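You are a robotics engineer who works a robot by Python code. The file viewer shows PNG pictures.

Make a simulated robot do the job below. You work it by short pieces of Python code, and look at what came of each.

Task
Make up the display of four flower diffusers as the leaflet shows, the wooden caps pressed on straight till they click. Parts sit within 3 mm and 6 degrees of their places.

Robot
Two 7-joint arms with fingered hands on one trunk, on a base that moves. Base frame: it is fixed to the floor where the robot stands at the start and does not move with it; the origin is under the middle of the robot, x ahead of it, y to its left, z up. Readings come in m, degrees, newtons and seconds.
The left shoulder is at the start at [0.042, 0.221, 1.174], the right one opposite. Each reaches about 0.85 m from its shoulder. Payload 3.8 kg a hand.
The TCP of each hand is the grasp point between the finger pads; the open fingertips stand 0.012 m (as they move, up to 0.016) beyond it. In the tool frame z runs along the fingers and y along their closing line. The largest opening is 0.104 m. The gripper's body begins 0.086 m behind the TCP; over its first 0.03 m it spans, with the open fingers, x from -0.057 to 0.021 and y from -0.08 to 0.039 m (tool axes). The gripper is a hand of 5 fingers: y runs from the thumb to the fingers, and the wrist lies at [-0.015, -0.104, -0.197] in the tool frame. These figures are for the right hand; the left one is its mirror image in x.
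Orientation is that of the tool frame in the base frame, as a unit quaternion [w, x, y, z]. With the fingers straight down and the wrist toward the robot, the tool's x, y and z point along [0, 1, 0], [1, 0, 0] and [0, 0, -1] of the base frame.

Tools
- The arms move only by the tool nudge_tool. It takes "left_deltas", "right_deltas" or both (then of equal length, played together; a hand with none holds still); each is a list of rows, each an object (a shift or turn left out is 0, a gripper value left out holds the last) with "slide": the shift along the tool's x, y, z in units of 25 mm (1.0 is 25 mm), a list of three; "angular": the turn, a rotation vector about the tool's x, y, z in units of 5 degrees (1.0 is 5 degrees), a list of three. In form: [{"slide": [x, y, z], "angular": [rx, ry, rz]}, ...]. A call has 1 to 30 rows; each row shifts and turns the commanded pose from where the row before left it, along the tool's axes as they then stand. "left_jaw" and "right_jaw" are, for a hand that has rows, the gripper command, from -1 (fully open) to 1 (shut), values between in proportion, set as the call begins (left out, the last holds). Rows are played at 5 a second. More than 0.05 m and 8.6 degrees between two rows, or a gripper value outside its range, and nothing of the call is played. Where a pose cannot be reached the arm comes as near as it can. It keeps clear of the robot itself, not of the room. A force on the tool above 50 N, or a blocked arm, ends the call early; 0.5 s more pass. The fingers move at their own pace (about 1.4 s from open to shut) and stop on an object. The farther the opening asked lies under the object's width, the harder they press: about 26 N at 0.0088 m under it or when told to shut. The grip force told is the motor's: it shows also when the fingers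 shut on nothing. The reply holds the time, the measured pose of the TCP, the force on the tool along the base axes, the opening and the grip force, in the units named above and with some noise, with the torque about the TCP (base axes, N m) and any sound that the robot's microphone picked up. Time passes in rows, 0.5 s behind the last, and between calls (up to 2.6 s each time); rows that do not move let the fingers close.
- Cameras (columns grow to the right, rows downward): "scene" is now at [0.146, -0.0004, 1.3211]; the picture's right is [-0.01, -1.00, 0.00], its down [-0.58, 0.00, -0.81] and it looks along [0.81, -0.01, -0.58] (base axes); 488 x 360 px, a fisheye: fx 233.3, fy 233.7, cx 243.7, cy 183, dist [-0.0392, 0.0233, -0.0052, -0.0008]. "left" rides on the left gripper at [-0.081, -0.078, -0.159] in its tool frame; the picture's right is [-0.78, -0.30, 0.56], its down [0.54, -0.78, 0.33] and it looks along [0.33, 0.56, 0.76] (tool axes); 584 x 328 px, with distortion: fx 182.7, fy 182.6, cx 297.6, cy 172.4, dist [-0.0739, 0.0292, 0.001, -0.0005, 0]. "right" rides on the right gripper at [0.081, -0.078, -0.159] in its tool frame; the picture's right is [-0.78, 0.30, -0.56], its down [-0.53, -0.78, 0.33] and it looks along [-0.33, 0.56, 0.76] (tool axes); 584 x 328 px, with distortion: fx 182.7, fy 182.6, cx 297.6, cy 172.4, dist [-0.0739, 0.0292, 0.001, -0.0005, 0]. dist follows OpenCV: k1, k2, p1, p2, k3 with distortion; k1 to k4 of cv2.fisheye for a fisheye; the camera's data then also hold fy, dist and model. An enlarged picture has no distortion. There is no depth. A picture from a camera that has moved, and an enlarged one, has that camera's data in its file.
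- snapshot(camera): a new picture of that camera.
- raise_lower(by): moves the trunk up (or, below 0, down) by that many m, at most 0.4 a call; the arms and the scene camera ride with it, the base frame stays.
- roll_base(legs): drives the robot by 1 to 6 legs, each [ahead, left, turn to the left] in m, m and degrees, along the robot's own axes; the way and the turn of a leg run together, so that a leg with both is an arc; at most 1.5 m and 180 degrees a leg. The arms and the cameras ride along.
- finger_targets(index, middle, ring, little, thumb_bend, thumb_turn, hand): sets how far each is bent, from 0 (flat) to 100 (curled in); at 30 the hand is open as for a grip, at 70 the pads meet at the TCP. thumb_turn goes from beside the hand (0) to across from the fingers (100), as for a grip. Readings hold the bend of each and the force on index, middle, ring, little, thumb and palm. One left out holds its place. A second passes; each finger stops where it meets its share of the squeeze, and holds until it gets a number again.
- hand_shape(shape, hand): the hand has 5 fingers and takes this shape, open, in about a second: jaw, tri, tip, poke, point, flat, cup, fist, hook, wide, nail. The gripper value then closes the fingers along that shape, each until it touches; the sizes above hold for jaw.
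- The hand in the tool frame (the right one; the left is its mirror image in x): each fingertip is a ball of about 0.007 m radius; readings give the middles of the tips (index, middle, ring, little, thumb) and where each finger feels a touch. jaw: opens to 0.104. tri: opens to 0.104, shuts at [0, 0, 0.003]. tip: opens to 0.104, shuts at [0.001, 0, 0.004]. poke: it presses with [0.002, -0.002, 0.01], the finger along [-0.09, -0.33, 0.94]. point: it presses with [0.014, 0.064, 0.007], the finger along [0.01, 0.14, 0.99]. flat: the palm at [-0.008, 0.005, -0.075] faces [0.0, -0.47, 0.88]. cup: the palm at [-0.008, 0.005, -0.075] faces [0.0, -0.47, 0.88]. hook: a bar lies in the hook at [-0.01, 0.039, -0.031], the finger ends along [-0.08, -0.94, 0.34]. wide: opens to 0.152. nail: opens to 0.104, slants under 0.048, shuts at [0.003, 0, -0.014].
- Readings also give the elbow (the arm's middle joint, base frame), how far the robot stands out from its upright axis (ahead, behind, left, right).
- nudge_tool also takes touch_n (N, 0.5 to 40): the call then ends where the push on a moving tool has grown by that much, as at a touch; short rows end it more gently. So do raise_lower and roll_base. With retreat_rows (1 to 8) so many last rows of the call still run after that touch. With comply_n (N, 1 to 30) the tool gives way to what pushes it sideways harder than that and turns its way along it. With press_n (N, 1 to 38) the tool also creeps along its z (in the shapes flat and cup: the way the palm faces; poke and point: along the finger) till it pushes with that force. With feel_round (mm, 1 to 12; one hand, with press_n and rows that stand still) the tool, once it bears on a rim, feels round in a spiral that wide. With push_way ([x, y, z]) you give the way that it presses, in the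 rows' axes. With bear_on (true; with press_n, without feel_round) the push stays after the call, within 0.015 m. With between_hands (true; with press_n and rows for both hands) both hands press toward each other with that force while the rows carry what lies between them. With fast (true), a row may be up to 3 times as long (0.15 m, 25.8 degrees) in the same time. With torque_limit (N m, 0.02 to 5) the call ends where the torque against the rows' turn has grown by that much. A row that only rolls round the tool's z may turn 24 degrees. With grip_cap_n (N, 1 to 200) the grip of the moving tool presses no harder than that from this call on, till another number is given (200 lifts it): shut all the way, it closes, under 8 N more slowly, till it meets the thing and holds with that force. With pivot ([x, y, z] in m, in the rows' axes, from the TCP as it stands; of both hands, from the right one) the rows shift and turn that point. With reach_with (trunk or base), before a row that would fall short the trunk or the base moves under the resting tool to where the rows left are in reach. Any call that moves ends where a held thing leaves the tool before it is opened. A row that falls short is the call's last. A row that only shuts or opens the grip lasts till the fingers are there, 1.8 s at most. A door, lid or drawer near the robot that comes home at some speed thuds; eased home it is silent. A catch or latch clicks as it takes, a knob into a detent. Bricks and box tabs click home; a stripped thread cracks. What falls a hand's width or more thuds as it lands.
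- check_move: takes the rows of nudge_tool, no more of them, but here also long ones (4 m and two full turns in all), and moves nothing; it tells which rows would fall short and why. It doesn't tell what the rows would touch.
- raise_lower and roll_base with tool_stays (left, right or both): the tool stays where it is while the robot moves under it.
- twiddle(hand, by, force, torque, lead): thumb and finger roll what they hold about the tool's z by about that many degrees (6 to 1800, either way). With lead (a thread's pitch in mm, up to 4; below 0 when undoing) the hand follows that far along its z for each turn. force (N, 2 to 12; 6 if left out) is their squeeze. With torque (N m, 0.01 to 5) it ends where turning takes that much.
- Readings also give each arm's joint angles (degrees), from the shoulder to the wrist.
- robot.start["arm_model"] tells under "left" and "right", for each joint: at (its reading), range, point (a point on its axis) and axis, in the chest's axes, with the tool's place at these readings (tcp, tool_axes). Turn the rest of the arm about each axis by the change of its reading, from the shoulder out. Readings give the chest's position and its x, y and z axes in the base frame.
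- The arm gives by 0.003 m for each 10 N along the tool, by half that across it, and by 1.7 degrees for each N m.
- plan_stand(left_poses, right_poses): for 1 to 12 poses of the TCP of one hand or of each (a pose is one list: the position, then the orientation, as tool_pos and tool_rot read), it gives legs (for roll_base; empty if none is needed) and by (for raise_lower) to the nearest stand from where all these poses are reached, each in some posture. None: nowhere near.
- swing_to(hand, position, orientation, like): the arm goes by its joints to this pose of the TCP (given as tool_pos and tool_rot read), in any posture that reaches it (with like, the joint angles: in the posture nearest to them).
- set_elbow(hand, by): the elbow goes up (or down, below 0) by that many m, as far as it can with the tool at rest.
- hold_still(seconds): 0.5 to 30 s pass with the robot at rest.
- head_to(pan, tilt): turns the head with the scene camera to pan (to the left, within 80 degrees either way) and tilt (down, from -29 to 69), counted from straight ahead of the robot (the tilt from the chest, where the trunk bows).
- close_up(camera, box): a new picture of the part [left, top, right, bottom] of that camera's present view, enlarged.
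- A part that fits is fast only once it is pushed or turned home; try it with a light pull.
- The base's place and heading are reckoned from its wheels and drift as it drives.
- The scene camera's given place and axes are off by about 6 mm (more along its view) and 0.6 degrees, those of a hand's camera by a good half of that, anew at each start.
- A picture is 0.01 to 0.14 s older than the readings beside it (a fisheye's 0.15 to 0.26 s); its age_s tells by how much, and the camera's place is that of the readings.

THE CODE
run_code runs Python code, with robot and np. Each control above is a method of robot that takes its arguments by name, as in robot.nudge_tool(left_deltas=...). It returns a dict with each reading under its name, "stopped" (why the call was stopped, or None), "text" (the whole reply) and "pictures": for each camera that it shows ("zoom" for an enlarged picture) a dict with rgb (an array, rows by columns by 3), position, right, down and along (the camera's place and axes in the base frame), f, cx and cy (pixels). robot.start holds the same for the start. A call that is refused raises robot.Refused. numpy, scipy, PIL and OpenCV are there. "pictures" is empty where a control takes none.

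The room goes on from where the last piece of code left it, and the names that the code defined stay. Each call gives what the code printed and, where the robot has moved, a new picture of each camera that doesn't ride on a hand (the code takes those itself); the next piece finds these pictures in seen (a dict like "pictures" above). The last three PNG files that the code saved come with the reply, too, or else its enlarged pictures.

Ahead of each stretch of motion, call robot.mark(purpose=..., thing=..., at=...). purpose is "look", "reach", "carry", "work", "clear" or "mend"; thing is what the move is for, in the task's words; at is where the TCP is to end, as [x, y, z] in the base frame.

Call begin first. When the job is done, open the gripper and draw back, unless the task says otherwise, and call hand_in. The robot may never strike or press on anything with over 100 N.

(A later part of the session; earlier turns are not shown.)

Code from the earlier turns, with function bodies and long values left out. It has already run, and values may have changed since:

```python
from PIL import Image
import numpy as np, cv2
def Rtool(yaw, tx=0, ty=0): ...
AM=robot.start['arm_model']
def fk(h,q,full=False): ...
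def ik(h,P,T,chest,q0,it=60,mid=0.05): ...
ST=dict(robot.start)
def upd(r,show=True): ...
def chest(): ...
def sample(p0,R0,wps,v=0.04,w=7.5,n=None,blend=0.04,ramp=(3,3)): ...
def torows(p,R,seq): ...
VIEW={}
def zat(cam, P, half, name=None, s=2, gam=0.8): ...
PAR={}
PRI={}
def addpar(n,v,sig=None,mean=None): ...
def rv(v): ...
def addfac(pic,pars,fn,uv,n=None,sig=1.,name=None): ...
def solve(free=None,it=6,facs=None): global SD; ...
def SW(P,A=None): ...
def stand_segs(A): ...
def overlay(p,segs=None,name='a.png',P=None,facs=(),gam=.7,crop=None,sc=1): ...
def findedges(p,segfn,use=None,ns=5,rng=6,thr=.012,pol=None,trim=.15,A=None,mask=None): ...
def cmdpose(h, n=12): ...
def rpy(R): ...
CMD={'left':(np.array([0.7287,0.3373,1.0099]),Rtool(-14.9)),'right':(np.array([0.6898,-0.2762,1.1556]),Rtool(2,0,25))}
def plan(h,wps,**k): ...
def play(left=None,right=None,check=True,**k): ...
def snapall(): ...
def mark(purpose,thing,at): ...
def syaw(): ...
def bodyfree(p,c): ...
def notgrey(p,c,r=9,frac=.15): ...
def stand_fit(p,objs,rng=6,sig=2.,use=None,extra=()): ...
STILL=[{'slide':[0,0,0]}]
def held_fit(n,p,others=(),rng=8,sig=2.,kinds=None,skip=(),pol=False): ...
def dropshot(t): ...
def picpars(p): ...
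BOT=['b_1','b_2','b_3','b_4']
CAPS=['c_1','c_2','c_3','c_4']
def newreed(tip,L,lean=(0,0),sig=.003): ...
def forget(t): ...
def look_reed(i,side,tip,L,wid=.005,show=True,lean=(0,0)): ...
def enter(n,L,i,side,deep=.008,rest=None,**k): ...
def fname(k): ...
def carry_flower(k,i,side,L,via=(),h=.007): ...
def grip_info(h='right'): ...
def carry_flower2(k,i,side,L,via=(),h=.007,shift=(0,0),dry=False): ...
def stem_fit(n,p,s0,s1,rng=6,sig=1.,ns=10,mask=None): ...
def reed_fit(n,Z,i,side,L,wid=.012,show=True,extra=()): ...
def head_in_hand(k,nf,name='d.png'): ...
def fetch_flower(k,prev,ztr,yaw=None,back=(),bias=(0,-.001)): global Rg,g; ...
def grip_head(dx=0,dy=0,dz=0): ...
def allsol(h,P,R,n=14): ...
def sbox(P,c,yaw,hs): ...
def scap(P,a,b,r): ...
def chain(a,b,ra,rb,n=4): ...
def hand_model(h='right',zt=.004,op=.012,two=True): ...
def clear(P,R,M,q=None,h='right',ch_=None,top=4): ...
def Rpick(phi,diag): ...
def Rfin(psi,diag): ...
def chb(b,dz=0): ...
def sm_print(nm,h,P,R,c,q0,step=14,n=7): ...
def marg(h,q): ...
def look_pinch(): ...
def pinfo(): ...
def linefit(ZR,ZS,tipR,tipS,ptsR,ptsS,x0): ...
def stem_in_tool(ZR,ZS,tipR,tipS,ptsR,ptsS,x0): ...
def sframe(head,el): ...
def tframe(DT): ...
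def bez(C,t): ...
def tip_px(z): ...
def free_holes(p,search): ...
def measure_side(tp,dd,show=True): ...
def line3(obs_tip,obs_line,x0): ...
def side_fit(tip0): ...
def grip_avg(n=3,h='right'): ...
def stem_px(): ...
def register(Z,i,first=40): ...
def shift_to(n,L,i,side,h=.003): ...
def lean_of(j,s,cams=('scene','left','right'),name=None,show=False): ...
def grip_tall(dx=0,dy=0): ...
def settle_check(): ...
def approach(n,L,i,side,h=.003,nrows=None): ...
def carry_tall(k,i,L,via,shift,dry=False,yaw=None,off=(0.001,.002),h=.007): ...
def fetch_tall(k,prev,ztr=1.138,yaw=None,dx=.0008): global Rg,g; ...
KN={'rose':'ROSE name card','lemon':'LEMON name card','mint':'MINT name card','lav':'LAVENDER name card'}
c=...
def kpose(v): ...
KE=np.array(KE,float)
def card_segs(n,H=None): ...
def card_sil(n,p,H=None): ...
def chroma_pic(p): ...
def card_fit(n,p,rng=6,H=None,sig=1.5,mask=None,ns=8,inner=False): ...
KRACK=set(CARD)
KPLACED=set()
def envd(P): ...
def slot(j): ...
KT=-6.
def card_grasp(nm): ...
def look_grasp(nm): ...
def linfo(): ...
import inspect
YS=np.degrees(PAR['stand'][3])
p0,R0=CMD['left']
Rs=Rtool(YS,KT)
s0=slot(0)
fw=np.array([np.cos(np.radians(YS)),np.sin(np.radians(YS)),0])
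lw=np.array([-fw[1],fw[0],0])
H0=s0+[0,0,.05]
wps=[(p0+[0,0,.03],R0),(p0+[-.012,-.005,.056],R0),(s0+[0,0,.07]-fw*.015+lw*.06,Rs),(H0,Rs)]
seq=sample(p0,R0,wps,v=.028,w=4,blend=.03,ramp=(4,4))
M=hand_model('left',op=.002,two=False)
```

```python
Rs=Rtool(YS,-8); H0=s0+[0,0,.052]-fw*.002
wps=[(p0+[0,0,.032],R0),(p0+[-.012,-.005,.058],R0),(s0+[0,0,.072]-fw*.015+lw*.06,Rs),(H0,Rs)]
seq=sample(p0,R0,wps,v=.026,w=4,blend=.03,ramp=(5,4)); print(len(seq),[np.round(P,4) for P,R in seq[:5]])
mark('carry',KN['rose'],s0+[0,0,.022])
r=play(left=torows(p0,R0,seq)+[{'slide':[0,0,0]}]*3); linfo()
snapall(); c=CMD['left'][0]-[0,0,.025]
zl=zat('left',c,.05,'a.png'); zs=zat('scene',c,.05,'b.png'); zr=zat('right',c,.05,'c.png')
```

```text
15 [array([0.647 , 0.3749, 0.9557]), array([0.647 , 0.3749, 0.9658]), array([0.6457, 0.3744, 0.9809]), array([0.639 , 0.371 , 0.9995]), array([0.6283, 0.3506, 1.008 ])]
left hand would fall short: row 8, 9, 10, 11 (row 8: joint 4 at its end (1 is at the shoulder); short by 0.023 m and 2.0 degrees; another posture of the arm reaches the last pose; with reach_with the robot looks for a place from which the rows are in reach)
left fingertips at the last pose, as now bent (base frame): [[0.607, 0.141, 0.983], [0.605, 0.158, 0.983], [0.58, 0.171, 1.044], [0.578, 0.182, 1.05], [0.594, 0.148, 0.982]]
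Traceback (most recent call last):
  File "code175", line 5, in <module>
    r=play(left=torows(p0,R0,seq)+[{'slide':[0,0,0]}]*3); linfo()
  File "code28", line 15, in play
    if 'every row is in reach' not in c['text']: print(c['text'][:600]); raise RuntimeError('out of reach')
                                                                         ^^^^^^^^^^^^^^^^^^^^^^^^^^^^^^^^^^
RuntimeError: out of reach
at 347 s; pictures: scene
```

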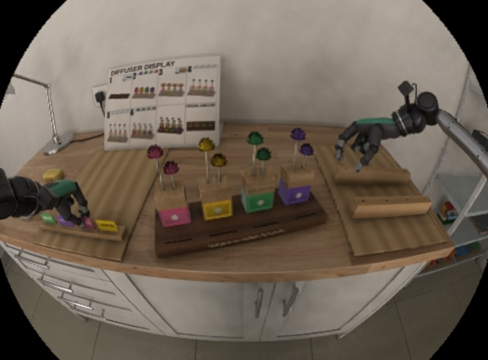

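```python
print(AM['left']['rg'],ST['left_joint angles'],ST['chest position'],ST['chest axes'],ST['trunk travel left (down, up)'],ST['left_elbow'])
q0=np.array(ST['left_joint angles']); ch=chest()
pp=fk('left',q0,True)[3]@ch[1].T+ch[0]; print(pp)
for dz in(0,-.05,-.1,.05):
  for dx in (0,-.04):
    c_=(ch[0]+[dx,0,dz],ch[1]); print('dz',dz,'dx',dx)
    for nm,P,R in [('rose',p0,R0),('lift',p0+[-.012,-.005,.058],R0),('mid',s0+[0,0,.072]-fw*.015+lw*.06,Rs),('h0',H0,Rs)]+[('s%d'%j,slot(j)+[0,0,.022],Rs) for j in range(4)]+[('mint',*card_grasp('mint')),('lemon',*card_grasp('lemon'))]:
        q,e,a,el=ik('left',P,R,c_,q0); print('  ',nm,q.round(0),round(e,1),round(a,1),el.round(3))
```

```text
[[ -66.  170.]
 [ -23.  147.]
 [-147.  147.]
 [   2.  144.]
 [-164.  164.]
 [-115.  115.]
 [-172.  172.]] [99.1, 100.5, -88.2, 133.1, 64.8, -55.6, 40.2] [0.1802, 0.0766, 1.1335] [[0.9813, -0.1033, -0.1624], [0.1047, 0.9945, 0.0], [0.1615, -0.017, 0.9867]] [-0.209, 0.248] [0.2485, 0.584, 1.129]
[[0.2351 0.2236 1.1273]
 [0.2424 0.2923 1.1274]
 [0.2355 0.3796 1.1274]
 [0.2489 0.5857 1.1284]
 [0.3494 0.5433 1.131 ]
 [0.5236 0.4042 1.1353]
 [0.561  0.4001 1.0953]]
dz 0 dx 0
   rose [ 84. 101. -74. 133.  66. -53.  41.] 0.0 0.0 [0.25  0.585 1.142]
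   lift [ 91. 101. -68. 134.  75. -63.  38.] 0.0 0.0 [0.247 0.585 1.142]
   mid [114.  65. -89. 144.  61. -97.  94.] 24.0 4.1 [0.411 0.529 1.166]
   h0 [117.  49. -98. 139.  58. -96. 103.] 0.0 0.0 [0.466 0.473 1.189]
   s0 [110.  50. -98. 140.  51. -96. 104.] 0.0 0.0 [0.471 0.472 1.164]
   s1 [ 116.   29. -103.  127.   58.  -95.  112.] 0.0 0.0 [0.512 0.383 1.2  ]
   s2 [ 117.   13. -103.  110.   61.  -93.  113.] 0.0 0.0 [0.524 0.298 1.209]
   s3 [ 113.   -3. -100.   91.   61.  -93.  109.] 0.0 0.0 [0.519 0.219 1.192]
   mint [ 85. 108. -77. 115.  87. -45.  10.] 0.0 0.0 [0.216 0.584 1.148]
   lemon [ 84.  91. -73. 138.  58. -63.  54.] 0.0 0.0 [0.296 0.581 1.13 ]
dz 0 dx -0.04
   rose [ 84.  93. -73. 125.  66. -55.  40.] 0.0 0.0 [0.248 0.582 1.132]
   lift [ 91.  93. -69. 126.  73. -64.  37.] 0.0 0.0 [0.246 0.582 1.136]
   mid [111.  63. -88. 141.  58. -94.  89.] 0.0 0.0 [0.381 0.523 1.16 ]
   h0 [113.  49. -95. 132.  55. -94.  97.] 0.0 0.0 [0.43  0.471 1.174]
   s0 [106.  49. -95. 133.  49. -94.  97.] 0.0 0.0 [0.434 0.471 1.15 ]
   s1 [ 112.   31. -100.  120.   54.  -93.  105.] 0.0 0.0 [0.475 0.388 1.179]
   s2 [ 112.   14. -100.  104.   57.  -92.  106.] 0.0 0.0 [0.489 0.303 1.187]
   s3 [109.  -2. -98.  84.  56. -92. 102.] 0.0 0.0 [0.484 0.222 1.171]
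   mint [ 84. 100. -75. 107.  85. -47.  10.] 0.0 0.0 [0.216 0.585 1.14 ]
   lemon [ 85.  85. -74. 129.  58. -63.  51.] 0.0 0.0 [0.289 0.573 1.122]
dz -0.05 dx 0
   rose [ 90. 100. -69. 132.  74. -61.  37.] 0.0 0.0 [0.254 0.585 1.091]
   lift [ 95.  98. -63. 131.  81. -71.  36.] 0.0 0.0 [0.261 0.585 1.092]
   mid [124.  64. -88. 144.  71. -98.  91.] 2.3 0.4 [0.408 0.526 1.144]
   h0 [126.  49. -95. 137.  68. -96. 100.] 0.0 0.0 [0.455 0.473 1.169]
   s0 [121.  49. -97. 138.  62. -96. 101.] 0.0 0.0 [0.461 0.473 1.151]
   s1 [ 125.   30. -101.  125.   67.  -94.  109.] 0.0 0.0 [0.498 0.386 1.187]
   s2 [ 125.   13. -101.  109.   69.  -92.  110.] 0.0 0.0 [0.511 0.302 1.196]
   s3 [121.  -3. -99.  90.  69. -93. 106.] 0.0 0.0 [0.508 0.221 1.18 ]
   mint [ 91. 107. -73. 114.  90. -54.   9.] 0.0 0.0 [0.218 0.584 1.094]
   lemon [ 91.  90. -70. 137.  67. -69.  50.] 0.0 0.0 [0.302 0.58  1.084]
dz -0.05 dx -0.04
   rose [ 90.  92. -70. 124.  72. -62.  36.] 0.0 0.0 [0.252 0.581 1.084]
   lift [ 96.  90. -65. 123.  78. -72.  34.] 0.0 0.0 [0.259 0.58  1.088]
   mid [121.  62. -88. 137.  67. -96.  86.] 0.0 0.0 [0.378 0.52  1.137]
   h0 [121.  49. -94. 130.  64. -94.  94.] 0.0 0.0 [0.422 0.47  1.156]
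   s0 [116.  49. -95. 131.  59. -94.  95.] 0.0 0.0 [0.428 0.471 1.137]
   s1 [120.  31. -99. 119.  62. -93. 102.] 0.0 0.0 [0.465 0.389 1.168]
   s2 [ 120.   14. -100.  103.   65.  -92.  104.] 0.0 0.0 [0.479 0.305 1.176]
   s3 [117.  -2. -97.  83.  64. -92. 100.] 0.0 0.0 [0.475 0.222 1.16 ]
   mint [ 90.  99. -72. 106.  88. -55.   9.] 0.0 0.0 [0.219 0.585 1.089]
   lemon [ 92.  83. -71. 128.  66. -69.  48.] 0.0 0.0 [0.294 0.571 1.079]
dz -0.1 dx 0
   rose [ 95.  97. -65. 129.  80. -70.  35.] 0.0 0.0 [0.267 0.584 1.041]
   lift [100.  93. -58. 126.  85. -80.  34.] 0.0 0.0 [0.285 0.582 1.043]
   mid [ 132.   62.  -85.  139.   80. -101.   87.] 0.0 0.0 [0.404 0.52  1.117]
   h0 [132.  49. -92. 133.  76. -98.  95.] 0.0 0.0 [0.444 0.472 1.143]
   s0 [128.  49. -94. 135.  71. -97.  98.] 0.0 0.0 [0.45  0.473 1.128]
   s1 [131.  30. -98. 123.  74. -94. 105.] 0.0 0.0 [0.483 0.389 1.164]
   s2 [130.  13. -99. 107.  75. -93. 106.] 0.0 0.0 [0.496 0.305 1.174]
   s3 [127.  -3. -97.  87.  74. -93. 102.] 0.0 0.0 [0.495 0.223 1.16 ]
   mint [ 95. 104. -68. 111.  92. -63.   9.] 0.0 0.0 [0.229 0.585 1.042]
   lemon [ 98.  87. -66. 134.  74. -76.  47.] 0.0 0.0 [0.314 0.577 1.038]
dz -0.1 dx -0.04
   rose [ 95.  89. -67. 121.  77. -70.  33.] 0.0 0.0 [0.264 0.579 1.037]
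   lift [102.  86. -63. 119.  82. -80.  33.] 0.0 0.0 [0.279 0.575 1.043]
   mid [128.  60. -86. 133.  75. -98.  83.] 0.0 0.0 [0.375 0.514 1.111]
   h0 [128.  48. -92. 126.  72. -95.  90.] 0.0 0.0 [0.414 0.467 1.132]
   s0 [124.  48. -93. 128.  67. -95.  92.] 0.0 0.0 [0.419 0.469 1.116]
   s1 [127.  30. -97. 116.  70. -93.  99.] 0.0 0.0 [0.452 0.389 1.147]
   s2 [126.  14. -98. 100.  71. -92. 100.] 0.0 0.0 [0.466 0.306 1.155]
   s3 [123.  -3. -96.  80.  70. -92.  96.] 0.0 0.0 [0.464 0.221 1.141]
   mint [ 94.  96. -67. 104.  89. -64.   8.] 0.0 0.0 [0.23  0.584 1.039]
   lemon [ 99.  81. -69. 125.  72. -76.  45.] 0.0 0.0 [0.304 0.567 1.037]
dz 0.05 dx 0
   rose [ 76. 100. -77. 132.  56. -47.  47.] 0.0 0.0 [0.256 0.585 1.192]
   lift [ 85. 102. -73. 136.  67. -55.  42.] 0.0 0.0 [0.242 0.585 1.195]
   mid [101.  66. -89. 144.  48. -96.  96.] 36.0 5.8 [0.414 0.531 1.183]
   h0 [106.  49. -98. 140.  47. -97. 104.] 0.0 0.0 [0.474 0.472 1.196]
   s0 [ 97.  50. -96. 139.  39. -97. 103.] 0.0 0.0 [0.474 0.472 1.164]
   s1 [ 105.   29. -103.  126.   47.  -96.  113.] 0.0 0.0 [0.521 0.382 1.2  ]
   s2 [ 107.   12. -103.  110.   52.  -95.  114.] 0.0 0.0 [0.534 0.297 1.211]
   s3 [ 103.   -3. -100.   90.   51.  -95.  109.] 0.0 0.0 [0.526 0.219 1.193]
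   mint [ 78. 107. -80. 114.  83. -36.  13.] 0.0 0.0 [0.222 0.584 1.203]
   lemon [ 77.  91. -76. 137.  48. -57.  59.] 0.0 0.0 [0.299 0.58  1.174]
dz 0.05 dx -0.04
   rose [ 77.  92. -76. 124.  58. -48.  44.] 0.0 0.0 [0.251 0.582 1.178]
   lift [ 85.  94. -73. 127.  66. -56.  41.] 0.0 0.0 [0.24  0.583 1.184]
   mid [ 99.  64. -88. 142.  47. -93.  91.] 0.0 0.0 [0.382 0.524 1.179]
   h0 [102.  49. -94. 133.  45. -94.  98.] 0.0 0.0 [0.435 0.471 1.184]
   s0 [ 94.  49. -93. 132.  38. -94.  97.] 0.0 0.0 [0.434 0.471 1.156]
   s1 [101.  31. -99. 119.  44. -94. 105.] 0.0 0.0 [0.48  0.388 1.181]
   s2 [ 103.   14. -100.  103.   48.  -93.  106.] 0.0 0.0 [0.495 0.303 1.189]
   s3 [ 99.  -2. -97.  83.  47. -93. 102.] 0.0 0.0 [0.487 0.222 1.174]
   mint [ 78.  99. -78. 107.  82. -38.  12.] 0.0 0.0 [0.22  0.585 1.189]
   lemon [ 78.  84. -76. 129.  50. -57.  56.] 0.0 0.0 [0.289 0.572 1.163]
at 347 s; pictures: none, as the robot has not moved
```

```python
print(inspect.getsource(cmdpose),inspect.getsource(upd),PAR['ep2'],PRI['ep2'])
mark('carry',KN['rose'],s0+[0,0,.022])
r=play(left=plan('left',[(p0+[0,0,.056],R0)],v=.016,ramp=(4,3))); linfo()
snapall(); c=CMD['left'][0]-[0,0,.012]
zl=zat('left',c,.04,'a.png'); zs=zat('scene',c,.05,'b.png')
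```

```text
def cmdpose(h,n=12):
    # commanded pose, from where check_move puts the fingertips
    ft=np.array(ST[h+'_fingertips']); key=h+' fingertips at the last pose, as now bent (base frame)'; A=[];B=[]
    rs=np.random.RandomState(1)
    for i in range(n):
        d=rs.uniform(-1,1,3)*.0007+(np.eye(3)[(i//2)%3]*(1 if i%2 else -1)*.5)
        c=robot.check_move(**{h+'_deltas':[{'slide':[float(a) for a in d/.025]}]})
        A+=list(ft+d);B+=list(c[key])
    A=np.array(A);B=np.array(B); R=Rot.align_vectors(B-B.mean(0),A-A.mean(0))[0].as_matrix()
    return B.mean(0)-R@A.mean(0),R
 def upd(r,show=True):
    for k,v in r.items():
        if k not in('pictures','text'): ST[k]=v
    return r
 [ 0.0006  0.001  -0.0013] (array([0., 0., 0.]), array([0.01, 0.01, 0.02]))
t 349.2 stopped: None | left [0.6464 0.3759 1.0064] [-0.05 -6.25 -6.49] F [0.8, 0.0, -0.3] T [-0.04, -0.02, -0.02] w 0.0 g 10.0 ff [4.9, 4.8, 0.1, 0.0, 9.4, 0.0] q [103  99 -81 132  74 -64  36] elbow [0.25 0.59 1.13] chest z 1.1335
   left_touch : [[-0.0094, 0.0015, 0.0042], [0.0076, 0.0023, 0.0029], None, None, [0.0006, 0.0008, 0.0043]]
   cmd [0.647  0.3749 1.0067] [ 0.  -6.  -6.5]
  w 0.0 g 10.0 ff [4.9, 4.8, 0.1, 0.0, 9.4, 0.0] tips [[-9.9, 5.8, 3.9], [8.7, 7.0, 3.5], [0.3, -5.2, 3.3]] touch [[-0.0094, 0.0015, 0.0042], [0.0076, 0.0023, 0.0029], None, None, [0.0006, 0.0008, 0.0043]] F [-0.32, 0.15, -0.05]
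at 349 s; pictures: scene, a.png, b.png
```

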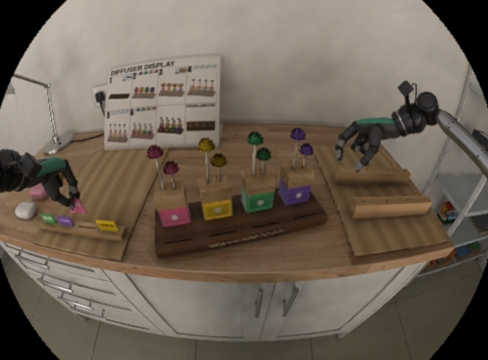

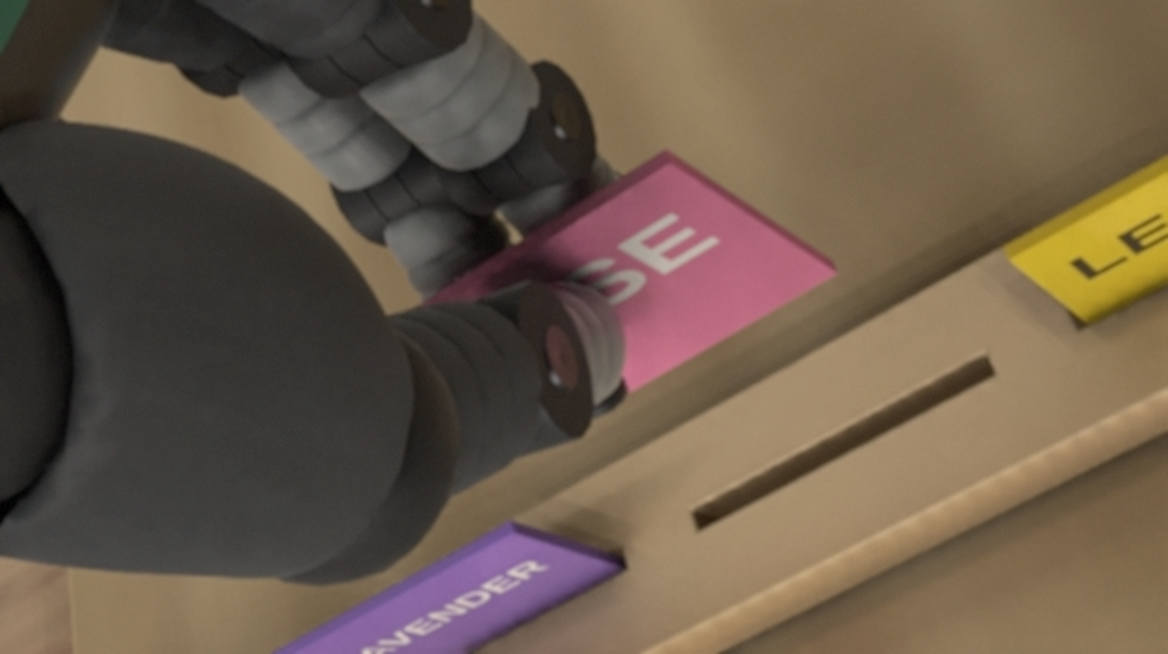

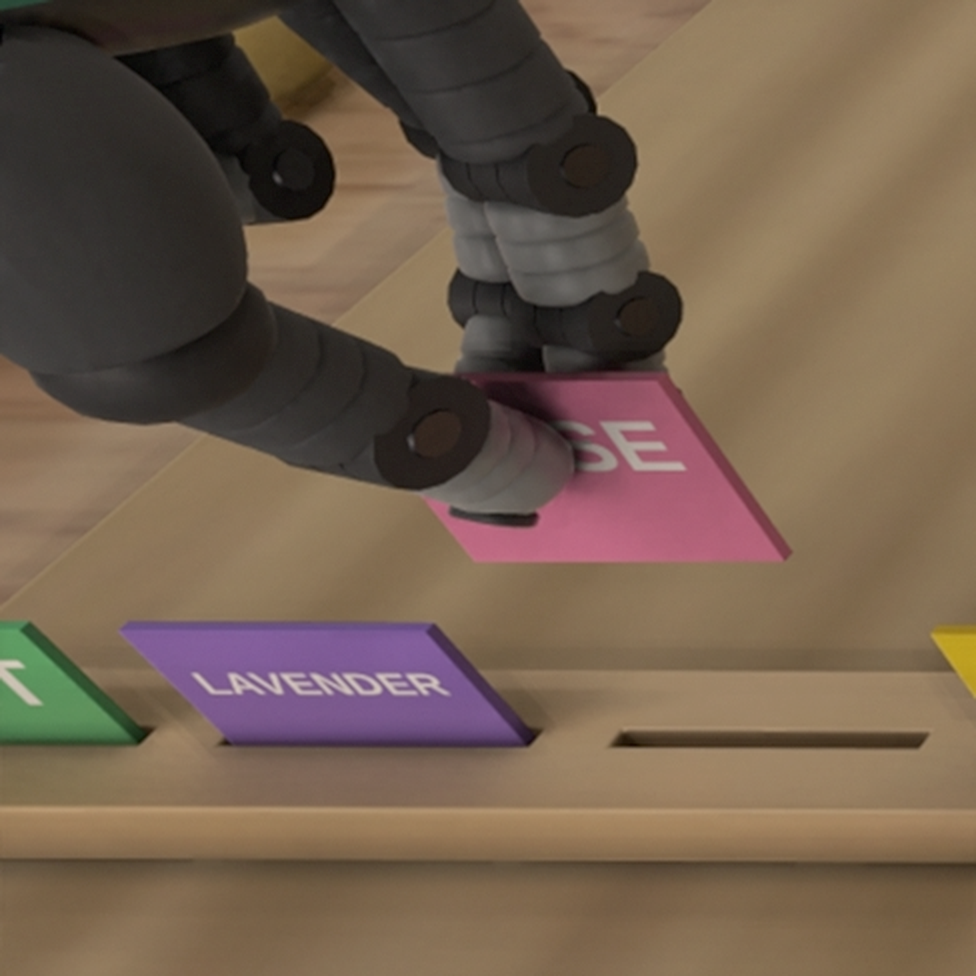

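```python
print(KE, PRI['kdim'], PRI['k_rose'], PAR['k_rose'])
def man(p,pars,fn,uv,sc,sig=1.5,name=None): return addfac(p,pars,fn,(np.array(uv,float)+.5)/sc-.5,None,sig,name)
print(zl['rgb'].shape,zs['rgb'].shape)
def kpt(n,loc):
    loc=np.array(loc,float)
    def fn(A):
        c,R=kpose(A[n]); W_,T_,H_=A['kdim']; return (loc*[T_/2,W_/2,H_])@R.T+c
    return fn
v=PAR['k_rose'].copy(); v[2]+=.056; addpar('h_rose',v,[.005,.005,.005,.1,.2,.1]); PAR['kdim'][2]=.036
PRI['kdim']=(np.array([.0503,.0019,.037]),np.array([.0005,.0003,.01]))
# corners: x=-1 front, y=-1 right, z=0 top / -1 bottom
f1=man(zl,['h_rose','kdim'],kpt('h_rose',[[-1,-1,0],[1,-1,0],[-1,-1,-1],[1,-1,-1]]),[[666,162],[668,150],[836,274],[837,265]],2,name='h_rose')
f2=man(zs,['h_rose','kdim'],kpt('h_rose',[[-1,-1,0],[1,-1,0],[-1,-1,-1],[1,-1,-1],[-1,1,-1]]),[[657,379],[666,371],[784,561],[792,552],[473,561]],2,name='h_rose')
print(solve(free=['h_rose','kdim']),PAR['h_rose'],np.degrees(PAR['h_rose'][3:]),PAR['kdim'])
for rng in(6,4):
    F=[card_fit('h_rose',z,rng,inner=True) for z in(zl,zs)]+[card_fit('k_lav',z,rng,H=.029) for z in(zl,zs)]
    print(solve(free=['h_rose','kdim',picpars(zl)[1],picpars(zs)[1]]),PAR['h_rose'],np.degrees(PAR['h_rose'][3:]),PAR['kdim'],SD['h_rose'],SD['kdim'])
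for z,nm_,ff in((zl,'a.png',F[0]),(zs,'b.png',F[1])): overlay(z,list(card_segs('h_rose')(PAR)),nm_,facs=[ff],sc=2)
```

```text
[[[-1. -1.  0.]
  [-1.  1.  0.]]

 [[ 1. -1.  0.]
  [ 1.  1.  0.]]

 [[-1. -1. -1.]
  [-1.  1. -1.]]

 [[ 1. -1. -1.]
  [ 1.  1. -1.]]

 [[-1. -1.  0.]
  [-1. -1. -1.]]

 [[-1.  1.  0.]
  [-1.  1. -1.]]

 [[ 1. -1.  0.]
  [ 1. -1. -1.]]

 [[ 1.  1.  0.]
  [ 1.  1. -1.]]

 [[-1. -1.  0.]
  [ 1. -1.  0.]]

 [[-1. -1. -1.]
  [ 1. -1. -1.]]

 [[-1.  1.  0.]
  [ 1.  1.  0.]]

 [[-1.  1. -1.]
  [ 1.  1. -1.]]] (array([0.05  , 0.0025, 0.04  ]), array([0.001 , 0.0006, 0.005 ])) (array([ 0.646 ,  0.3747,  0.956 , -0.1047,  0.    ,  0.    ]), array([0.003, 0.003, 0.001, 0.03 , 0.04 , 0.003])) [ 0.647   0.3749  0.9562 -0.1132 -0.0005  0.0001]
(654, 1168, 3) (976, 976, 3)
(0.12, 0.071) [ 0.6441  0.3821  1.0491 -0.3463 -0.0278 -0.4381] [-19.8394  -1.5943 -25.1003] [0.0505 0.0019 0.0086]
(0.13, 0.005) [ 0.6454  0.3836  1.0485 -0.2961 -0.1181 -0.3967] [-16.9661  -6.768  -22.728 ] [0.0505 0.0019 0.0097] [0.0011 0.0015 0.001  0.0271 0.0534 0.0196] [0.0001 0.     0.0008]
(0.12, 0.0) [ 0.6534  0.3908  1.0435 -0.3155 -0.077  -0.3629] [-18.0789  -4.4112 -20.7943] [0.0505 0.0019 0.0381] [0.0031 0.0033 0.0022 0.033  0.0521 0.017 ] [0.0001 0.     0.0099]
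at 349 s; pictures: b.png
```

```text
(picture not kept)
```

```python
dropshot(ST['time'])
for z in(zl,zs): PAR[picpars(z)[1]][:]=0
v=PAR['k_rose'].copy(); v[2]+=.056; addpar('h_rose',v,[.005,.005,.005,.1,.2,.1]); PAR['kdim'][:]=[.0505,.0019,.037]
f1=man(zl,['h_rose','kdim'],kpt('h_rose',[[-1,-1,0],[1,-1,0],[-1,-1,-1],[1,-1,-1]]),[[666,162],[668,150],[836,274],[837,265]],1,name='h_rose')
f2=man(zs,['h_rose','kdim'],kpt('h_rose',[[-1,-1,0],[1,-1,0],[-1,-1,-1],[1,-1,-1],[-1,1,-1]]),[[657,379],[666,371],[784,561],[792,552],[473,561]],1,name='h_rose')
print(solve(free=['h_rose','kdim']),PAR['h_rose'],np.degrees(PAR['h_rose'][3:]),PAR['kdim'])
for rng in(8,4):
    F=[card_fit('h_rose',z,rng,inner=True) for z in(zl,zs)]+[card_fit('k_lav',z,rng,H=.029) for z in(zl,zs)]
    print(solve(free=['h_rose','kdim',picpars(zl)[1],picpars(zs)[1]]),PAR['h_rose'],np.degrees(PAR['h_rose'][3:]),PAR['kdim'],SD['h_rose'],SD['kdim'])
for z,nm_,ff in((zl,'a.png',F[0]),(zs,'b.png',F[1])): overlay(z,list(card_segs('h_rose')(PAR)),nm_,facs=[ff])
```

```text
(0.11, 0.019) [ 0.6497  0.3753  1.0105 -0.1197  0.0483 -0.0221] [-6.8588  2.7658 -1.2655] [0.0505 0.0019 0.0384]
(0.14, 0.004) [ 0.6505  0.3763  1.0098 -0.1191  0.0384 -0.0256] [-6.8236  2.2001 -1.4639] [0.0505 0.0019 0.0388] [0.0004 0.0003 0.0004 0.0031 0.0078 0.0058] [0.0001 0.     0.0004]
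(0.15, 0.0) [ 0.6505  0.3763  1.0097 -0.1203  0.0368 -0.0238] [-6.8909  2.1061 -1.3631] [0.0505 0.0019 0.0389] [0.0003 0.0003 0.0004 0.0031 0.0069 0.0054] [0.0001 0.     0.0003]
at 349 s; pictures: a.png, b.png
```

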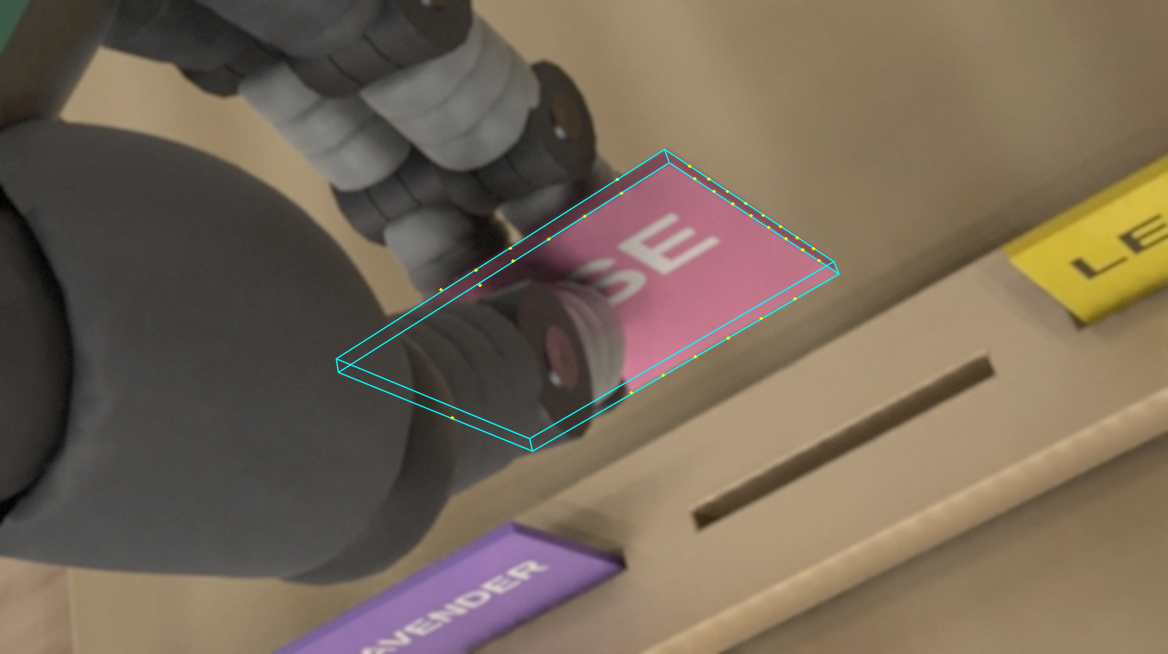

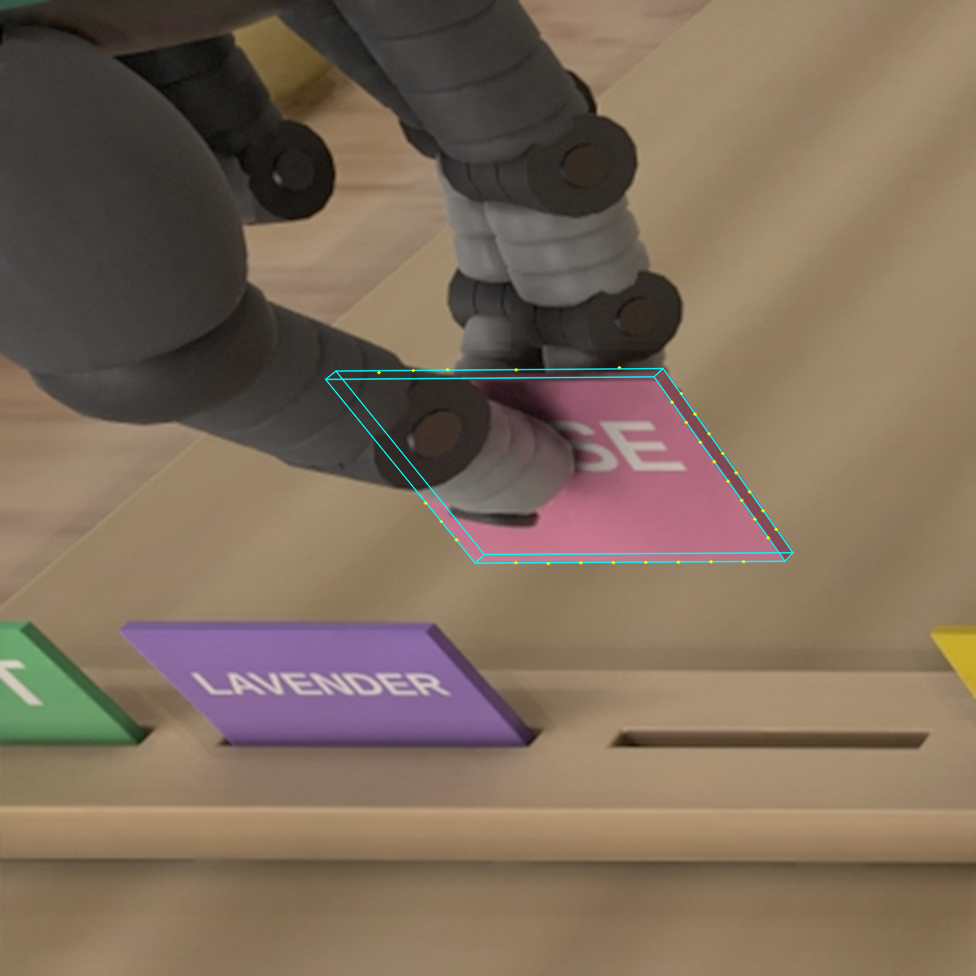

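```python
PAR['kdim'][2]=.0392
pa,Ra=CMD['left']; c,Rk=kpose(PAR['h_rose']); KT_rose=(Ra.T@(c-pa),Ra.T@Rk); print(KT_rose[0])
dropshot(ST['time'])
mark('carry',KN['rose'],s0+[0,0,.022])
r=upd(robot.roll_base(legs=[[-.06,0,0]],tool_stays='right')); print(r['text'][:900])
EPOCH=3; addpar('ep3',PAR['ep2'].copy(),[.002,.002,.004])
for h in('left','right'): CMD[h]=cmdpose(h); print(h,CMD[h][0],rpy(CMD[h][1]),ST[h+'_tool_pos'])
p0,R0=CMD['left']; Rs=Rtool(YS,-8); H0=s0+[0,0,.05]-fw*.002
wps=[(s0+[0,0,.064]-fw*.012+lw*.06,Rs),(H0,Rs)]
seq=sample(p0,R0,wps,v=.028,w=4,blend=.04,ramp=(3,4)); print(len(seq))
for P,R in seq[-6:]: print(P.round(4),clear(P,R,M,h='left',top=3))
rows=torows(p0,R0,seq)+[{'slide':[0,0,0]}]*3
print(robot.check_move(left_deltas=rows)['text'][:400])
```

```text
[ 0.0017  0.0037 -0.0027]
time: 350.9
left_tool_pos: [0.5886, 0.3815, 1.006]
left_tool_rot: [0.041, 0.745, 0.664, 0.036]
left_contact_force: [0.2, 0.1, 0.4]
left_wrist_torque: [0.01, 0.0, -0.02]
left_width: 0.0
left_gripper_force: 9.7
left_shape: tri
left_bend: [70.0, 70.0, 100.0, 100.0, 70.0, 100.0]
left_finger forces: [4.9, 4.6, 0.1, 0.1, 9.5, 0.1]
left_fingertips: [[-0.0099, 0.0058, 0.0039], [0.0087, 0.007, 0.0035], [0.0248, -0.0049, -0.0652], [0.0371, -0.0048, -0.0697], [0.0003, -0.0052, 0.0033]]
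left_touch: [[-0.0092, 0.0011, 0.0038], [0.0079, 0.0022, 0.003], -, -, [-0.0002, -0.0008, 0.0045]]
left_joint angles: [103.7, 99.2, -81.7, 131.8, 73.5, -63.7, 36.4]
left_elbow: [0.1982, 0.5926, 1.1309]
right_tool_pos: [0.7211, -0.219, 1.0127]
right_tool_rot: [-0.262, 0.57, 0.764, 0.149]
right_contact_force: [0.1, -0.5, -0.1]
right_wrist_torque: [-0.01, 0.03, -0.01]
right_width: 0.0402
right_gripper_force: 0.1
right_s
left [0.5889 0.3813 1.0057] [ 0.09 -6.29 -6.56] [0.5886, 0.3815, 1.006]
right [ 0.7209 -0.2184  1.0128] [34.95  4.05 17.82] [0.7211, -0.219, 1.0127]
11
[0.582  0.2425 0.9997] [(55, 'index', 'bot0'), (59, 'fingers', 'k_lemon'), (59, 'index', 'fl0L')]
[0.5825 0.2148 0.9975] [(33, 'index', 'bot0'), (42, 'index', 'fl0L'), (46, 'fingers', 'bot0')]
[0.5868 0.1877 0.9934] [(16, 'index', 'bot0'), (24, 'fingers', 'bot0'), (29, 'index', 'fl0L')]
[0.5928 0.1683 0.9889] [(11, 'fingers', 'bot0'), (11, 'index', 'bot0'), (21, 'index', 'fl0R')]
[0.597  0.1554 0.9858] [(8, 'fingers', 'bot0'), (8, 'index', 'bot0'), (16, 'index', 'fl0R')]
[0.5991 0.149  0.9842] [(7, 'fingers', 'bot0'), (7, 'index', 'bot0'), (15, 'index', 'fl0R')]
every row is in reach
left fingertips at the last pose, as now bent (base frame): [[0.607, 0.141, 0.981], [0.605, 0.158, 0.981], [0.582, 0.172, 1.048], [0.579, 0.183, 1.053], [0.594, 0.148, 0.98]]
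at 351 s; pictures: scene
```

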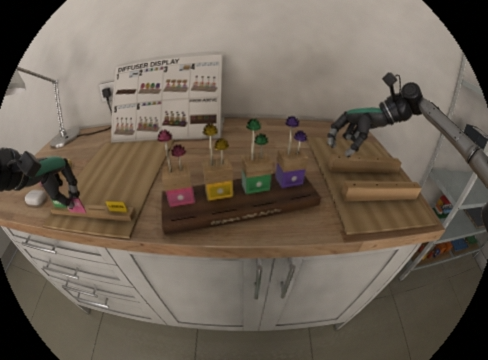

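```python
snapall()
Z=[zat('scene',SW([-.03,.07,0]),.11),zat('scene',SW([-.03,-.07,0]),.11),zat('right',SW([-.05,.06,0]),.08),zat('right',SW([-.05,-.08,0]),.08)]
shots=list({picpars(p)[1] for p in Z})
for rng in(20,8,4):
    F=[stand_fit(p,BOT+CAPS,rng=rng) for p in Z]+[held_fit(n,p,[o for o in BOT+CAPS if o!=n and o[-1]>n[-1]] ,rng=min(rng,8),sig=3,kinds=(1,)) for p in Z[:2] for n in CAPS]
    print(solve(free=shots+['ep3']),PAR['ep3'],[np.round(PAR[s]*1000,1) for s in shots],[0 if f is None else len(f['uv']) for f in F])
overlay(Z[0],stand_segs(PAR),'a.png',facs=[F[0]]); overlay(Z[2],stand_segs(PAR),'b.png',facs=[F[2]])
```

```text
(0.34, 0.127) [ 0.0008  0.0002 -0.0007] [array([-1.2, -0.1,  0.4, -0.1, -0.4, -1.3]), array([ 0.3, -0.2,  0.1,  0. ,  0.1,  0.1])] [22, 25, 28, 31, 23, 26, 15, 0, 0, 11, 24, 23]
(0.24, 0.0) [ 0.0007  0.     -0.0004] [array([-1.2, -0.1,  0.5, -0.1, -0.4, -1.3]), array([ 0.5, -0.3, -0.1,  0. ,  0.1,  0.1])] [23, 25, 33, 33, 23, 26, 13, 0, 0, 11, 24, 23]
(0.21, 0.0) [ 0.0007 -0.     -0.0003] [array([-1.2, -0.1,  0.4, -0. , -0.5, -1.3]), array([ 0.4, -0.3,  0. ,  0. ,  0.1,  0.1])] [23, 26, 33, 33, 23, 25, 13, 0, 0, 11, 22, 22]
at 351 s; pictures: a.png, b.png
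```

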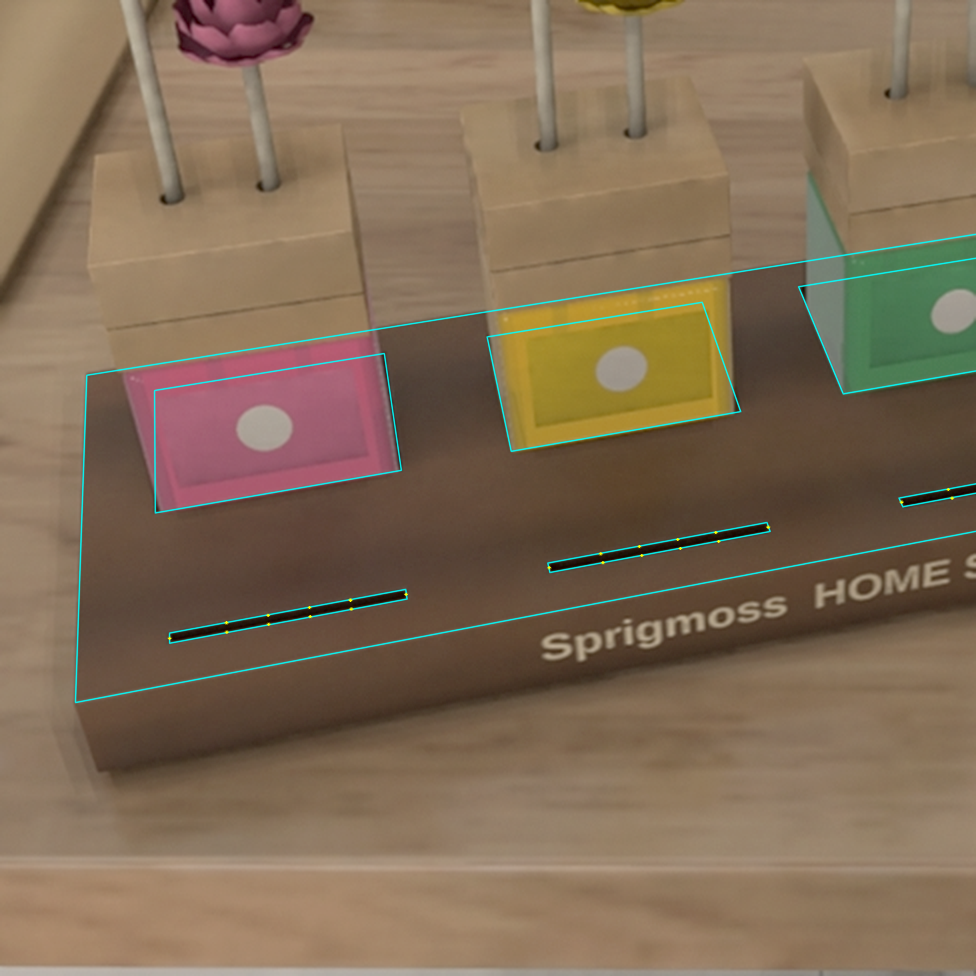

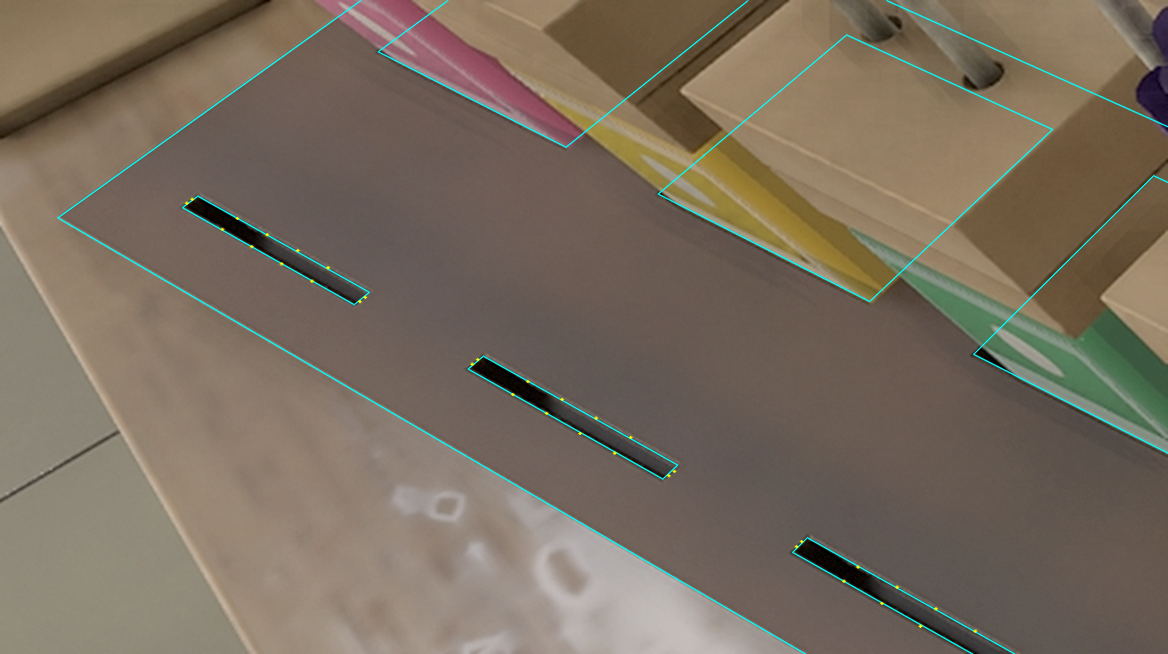

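```python
dropshot(ST['time'])
RK=rv(np.array([0,0,PAR['stand'][3]]))
def card_cmd(j,h,kt):
    R=RK@kt[1].T; return slot(j)+[0,0,h+PAR['kdim'][2]]-R@kt[0],R
v=PAR['h_rose'].copy(); v[5]*=.5; KT_rose=(np.array([.0008,.002,-.004]),Ra.T@kpose(v)[1])
H0,Rs=card_cmd(0,.008,KT_rose); print(H0,rpy(Rs))
wps=[(s0+[0,0,.064]-fw*.012+lw*.06,Rs),(H0+[0,0,.006],Rs),(H0,Rs)]
seq=sample(p0,R0,wps,v=.028,w=4,blend=.04,ramp=(3,5)); print(len(seq))
for P,R in seq[-6:]: print(P.round(4),clear(P,R,M,h='left',top=3))
r=play(left=torows(p0,R0,seq)+[{'slide':[0,0,0]}]*3); linfo()
snapall(); c=s0+[0,0,.018]
zl=zat('left',c,.04,'a.png'); zs=zat('scene',c,.045,'b.png'); zr=zat('right',c,.035,'c.png')
```

```text
[0.5998 0.1483 0.9771] [ 0.67 -8.11  9.  ]
12
[0.5822 0.2206 0.998 ] [(38, 'index', 'bot0'), (45, 'index', 'fl0L'), (51, 'fingers', 'bot0')]
[0.5855 0.1942 0.9943] [(19, 'index', 'bot0'), (29, 'fingers', 'bot0'), (31, 'index', 'fl0L')]
[0.5912 0.1741 0.9898] [(12, 'index', 'bot0'), (14, 'fingers', 'bot0'), (24, 'index', 'fl0R')]
[0.5961 0.1593 0.9855] [(9, 'fingers', 'bot0'), (9, 'index', 'bot0'), (17, 'index', 'fl0R')]
[0.5993 0.1498 0.9818] [(7, 'fingers', 'bot0'), (7, 'index', 'bot0'), (15, 'index', 'fl0R')]
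[0.5998 0.1483 0.9771] [(6, 'fingers', 'bot0'), (6, 'index', 'bot0'), (15, 'index', 'fl0R')]
t 354.0 stopped: None | left [0.5991 0.1493 0.9773] [ 0.74 -8.11  9.06] F [-0.6, -0.5, 0.7] T [-0.03, 0.02, -0.03] w 0.0 g 9.7 ff [5.0, 4.8, 0.1, 0.1, 9.7, 0.0] q [102  47 -86 128  50 -98  92] elbow [0.43 0.47 1.14] chest z 1.1334
   left_mean force : [-0.19, 0.07, -0.25]
   left_touch : [[-0.0095, 0.0008, 0.0038], [0.0083, 0.0013, 0.0039], None, None, [-0.0003, -0.0013, 0.0042]]
   right_mean force : [-0.01, 0.0, 0.31]
   cmd [0.5998 0.1483 0.9771] [ 0.67 -8.11  9.  ]
  w 0.0 g 9.7 ff [5.0, 4.8, 0.1, 0.1, 9.7, 0.0] tips [[-9.9, 5.8, 3.9], [8.7, 7.0, 3.5], [0.3, -5.2, 3.3]] touch [[-0.0095, 0.0008, 0.0038], [0.0083, 0.0013, 0.0039], None, None, [-0.0003, -0.0013, 0.0042]] F [-0.19, 0.07, -0.25]
at 354 s; pictures: scene, a.png, b.png, c.png
```

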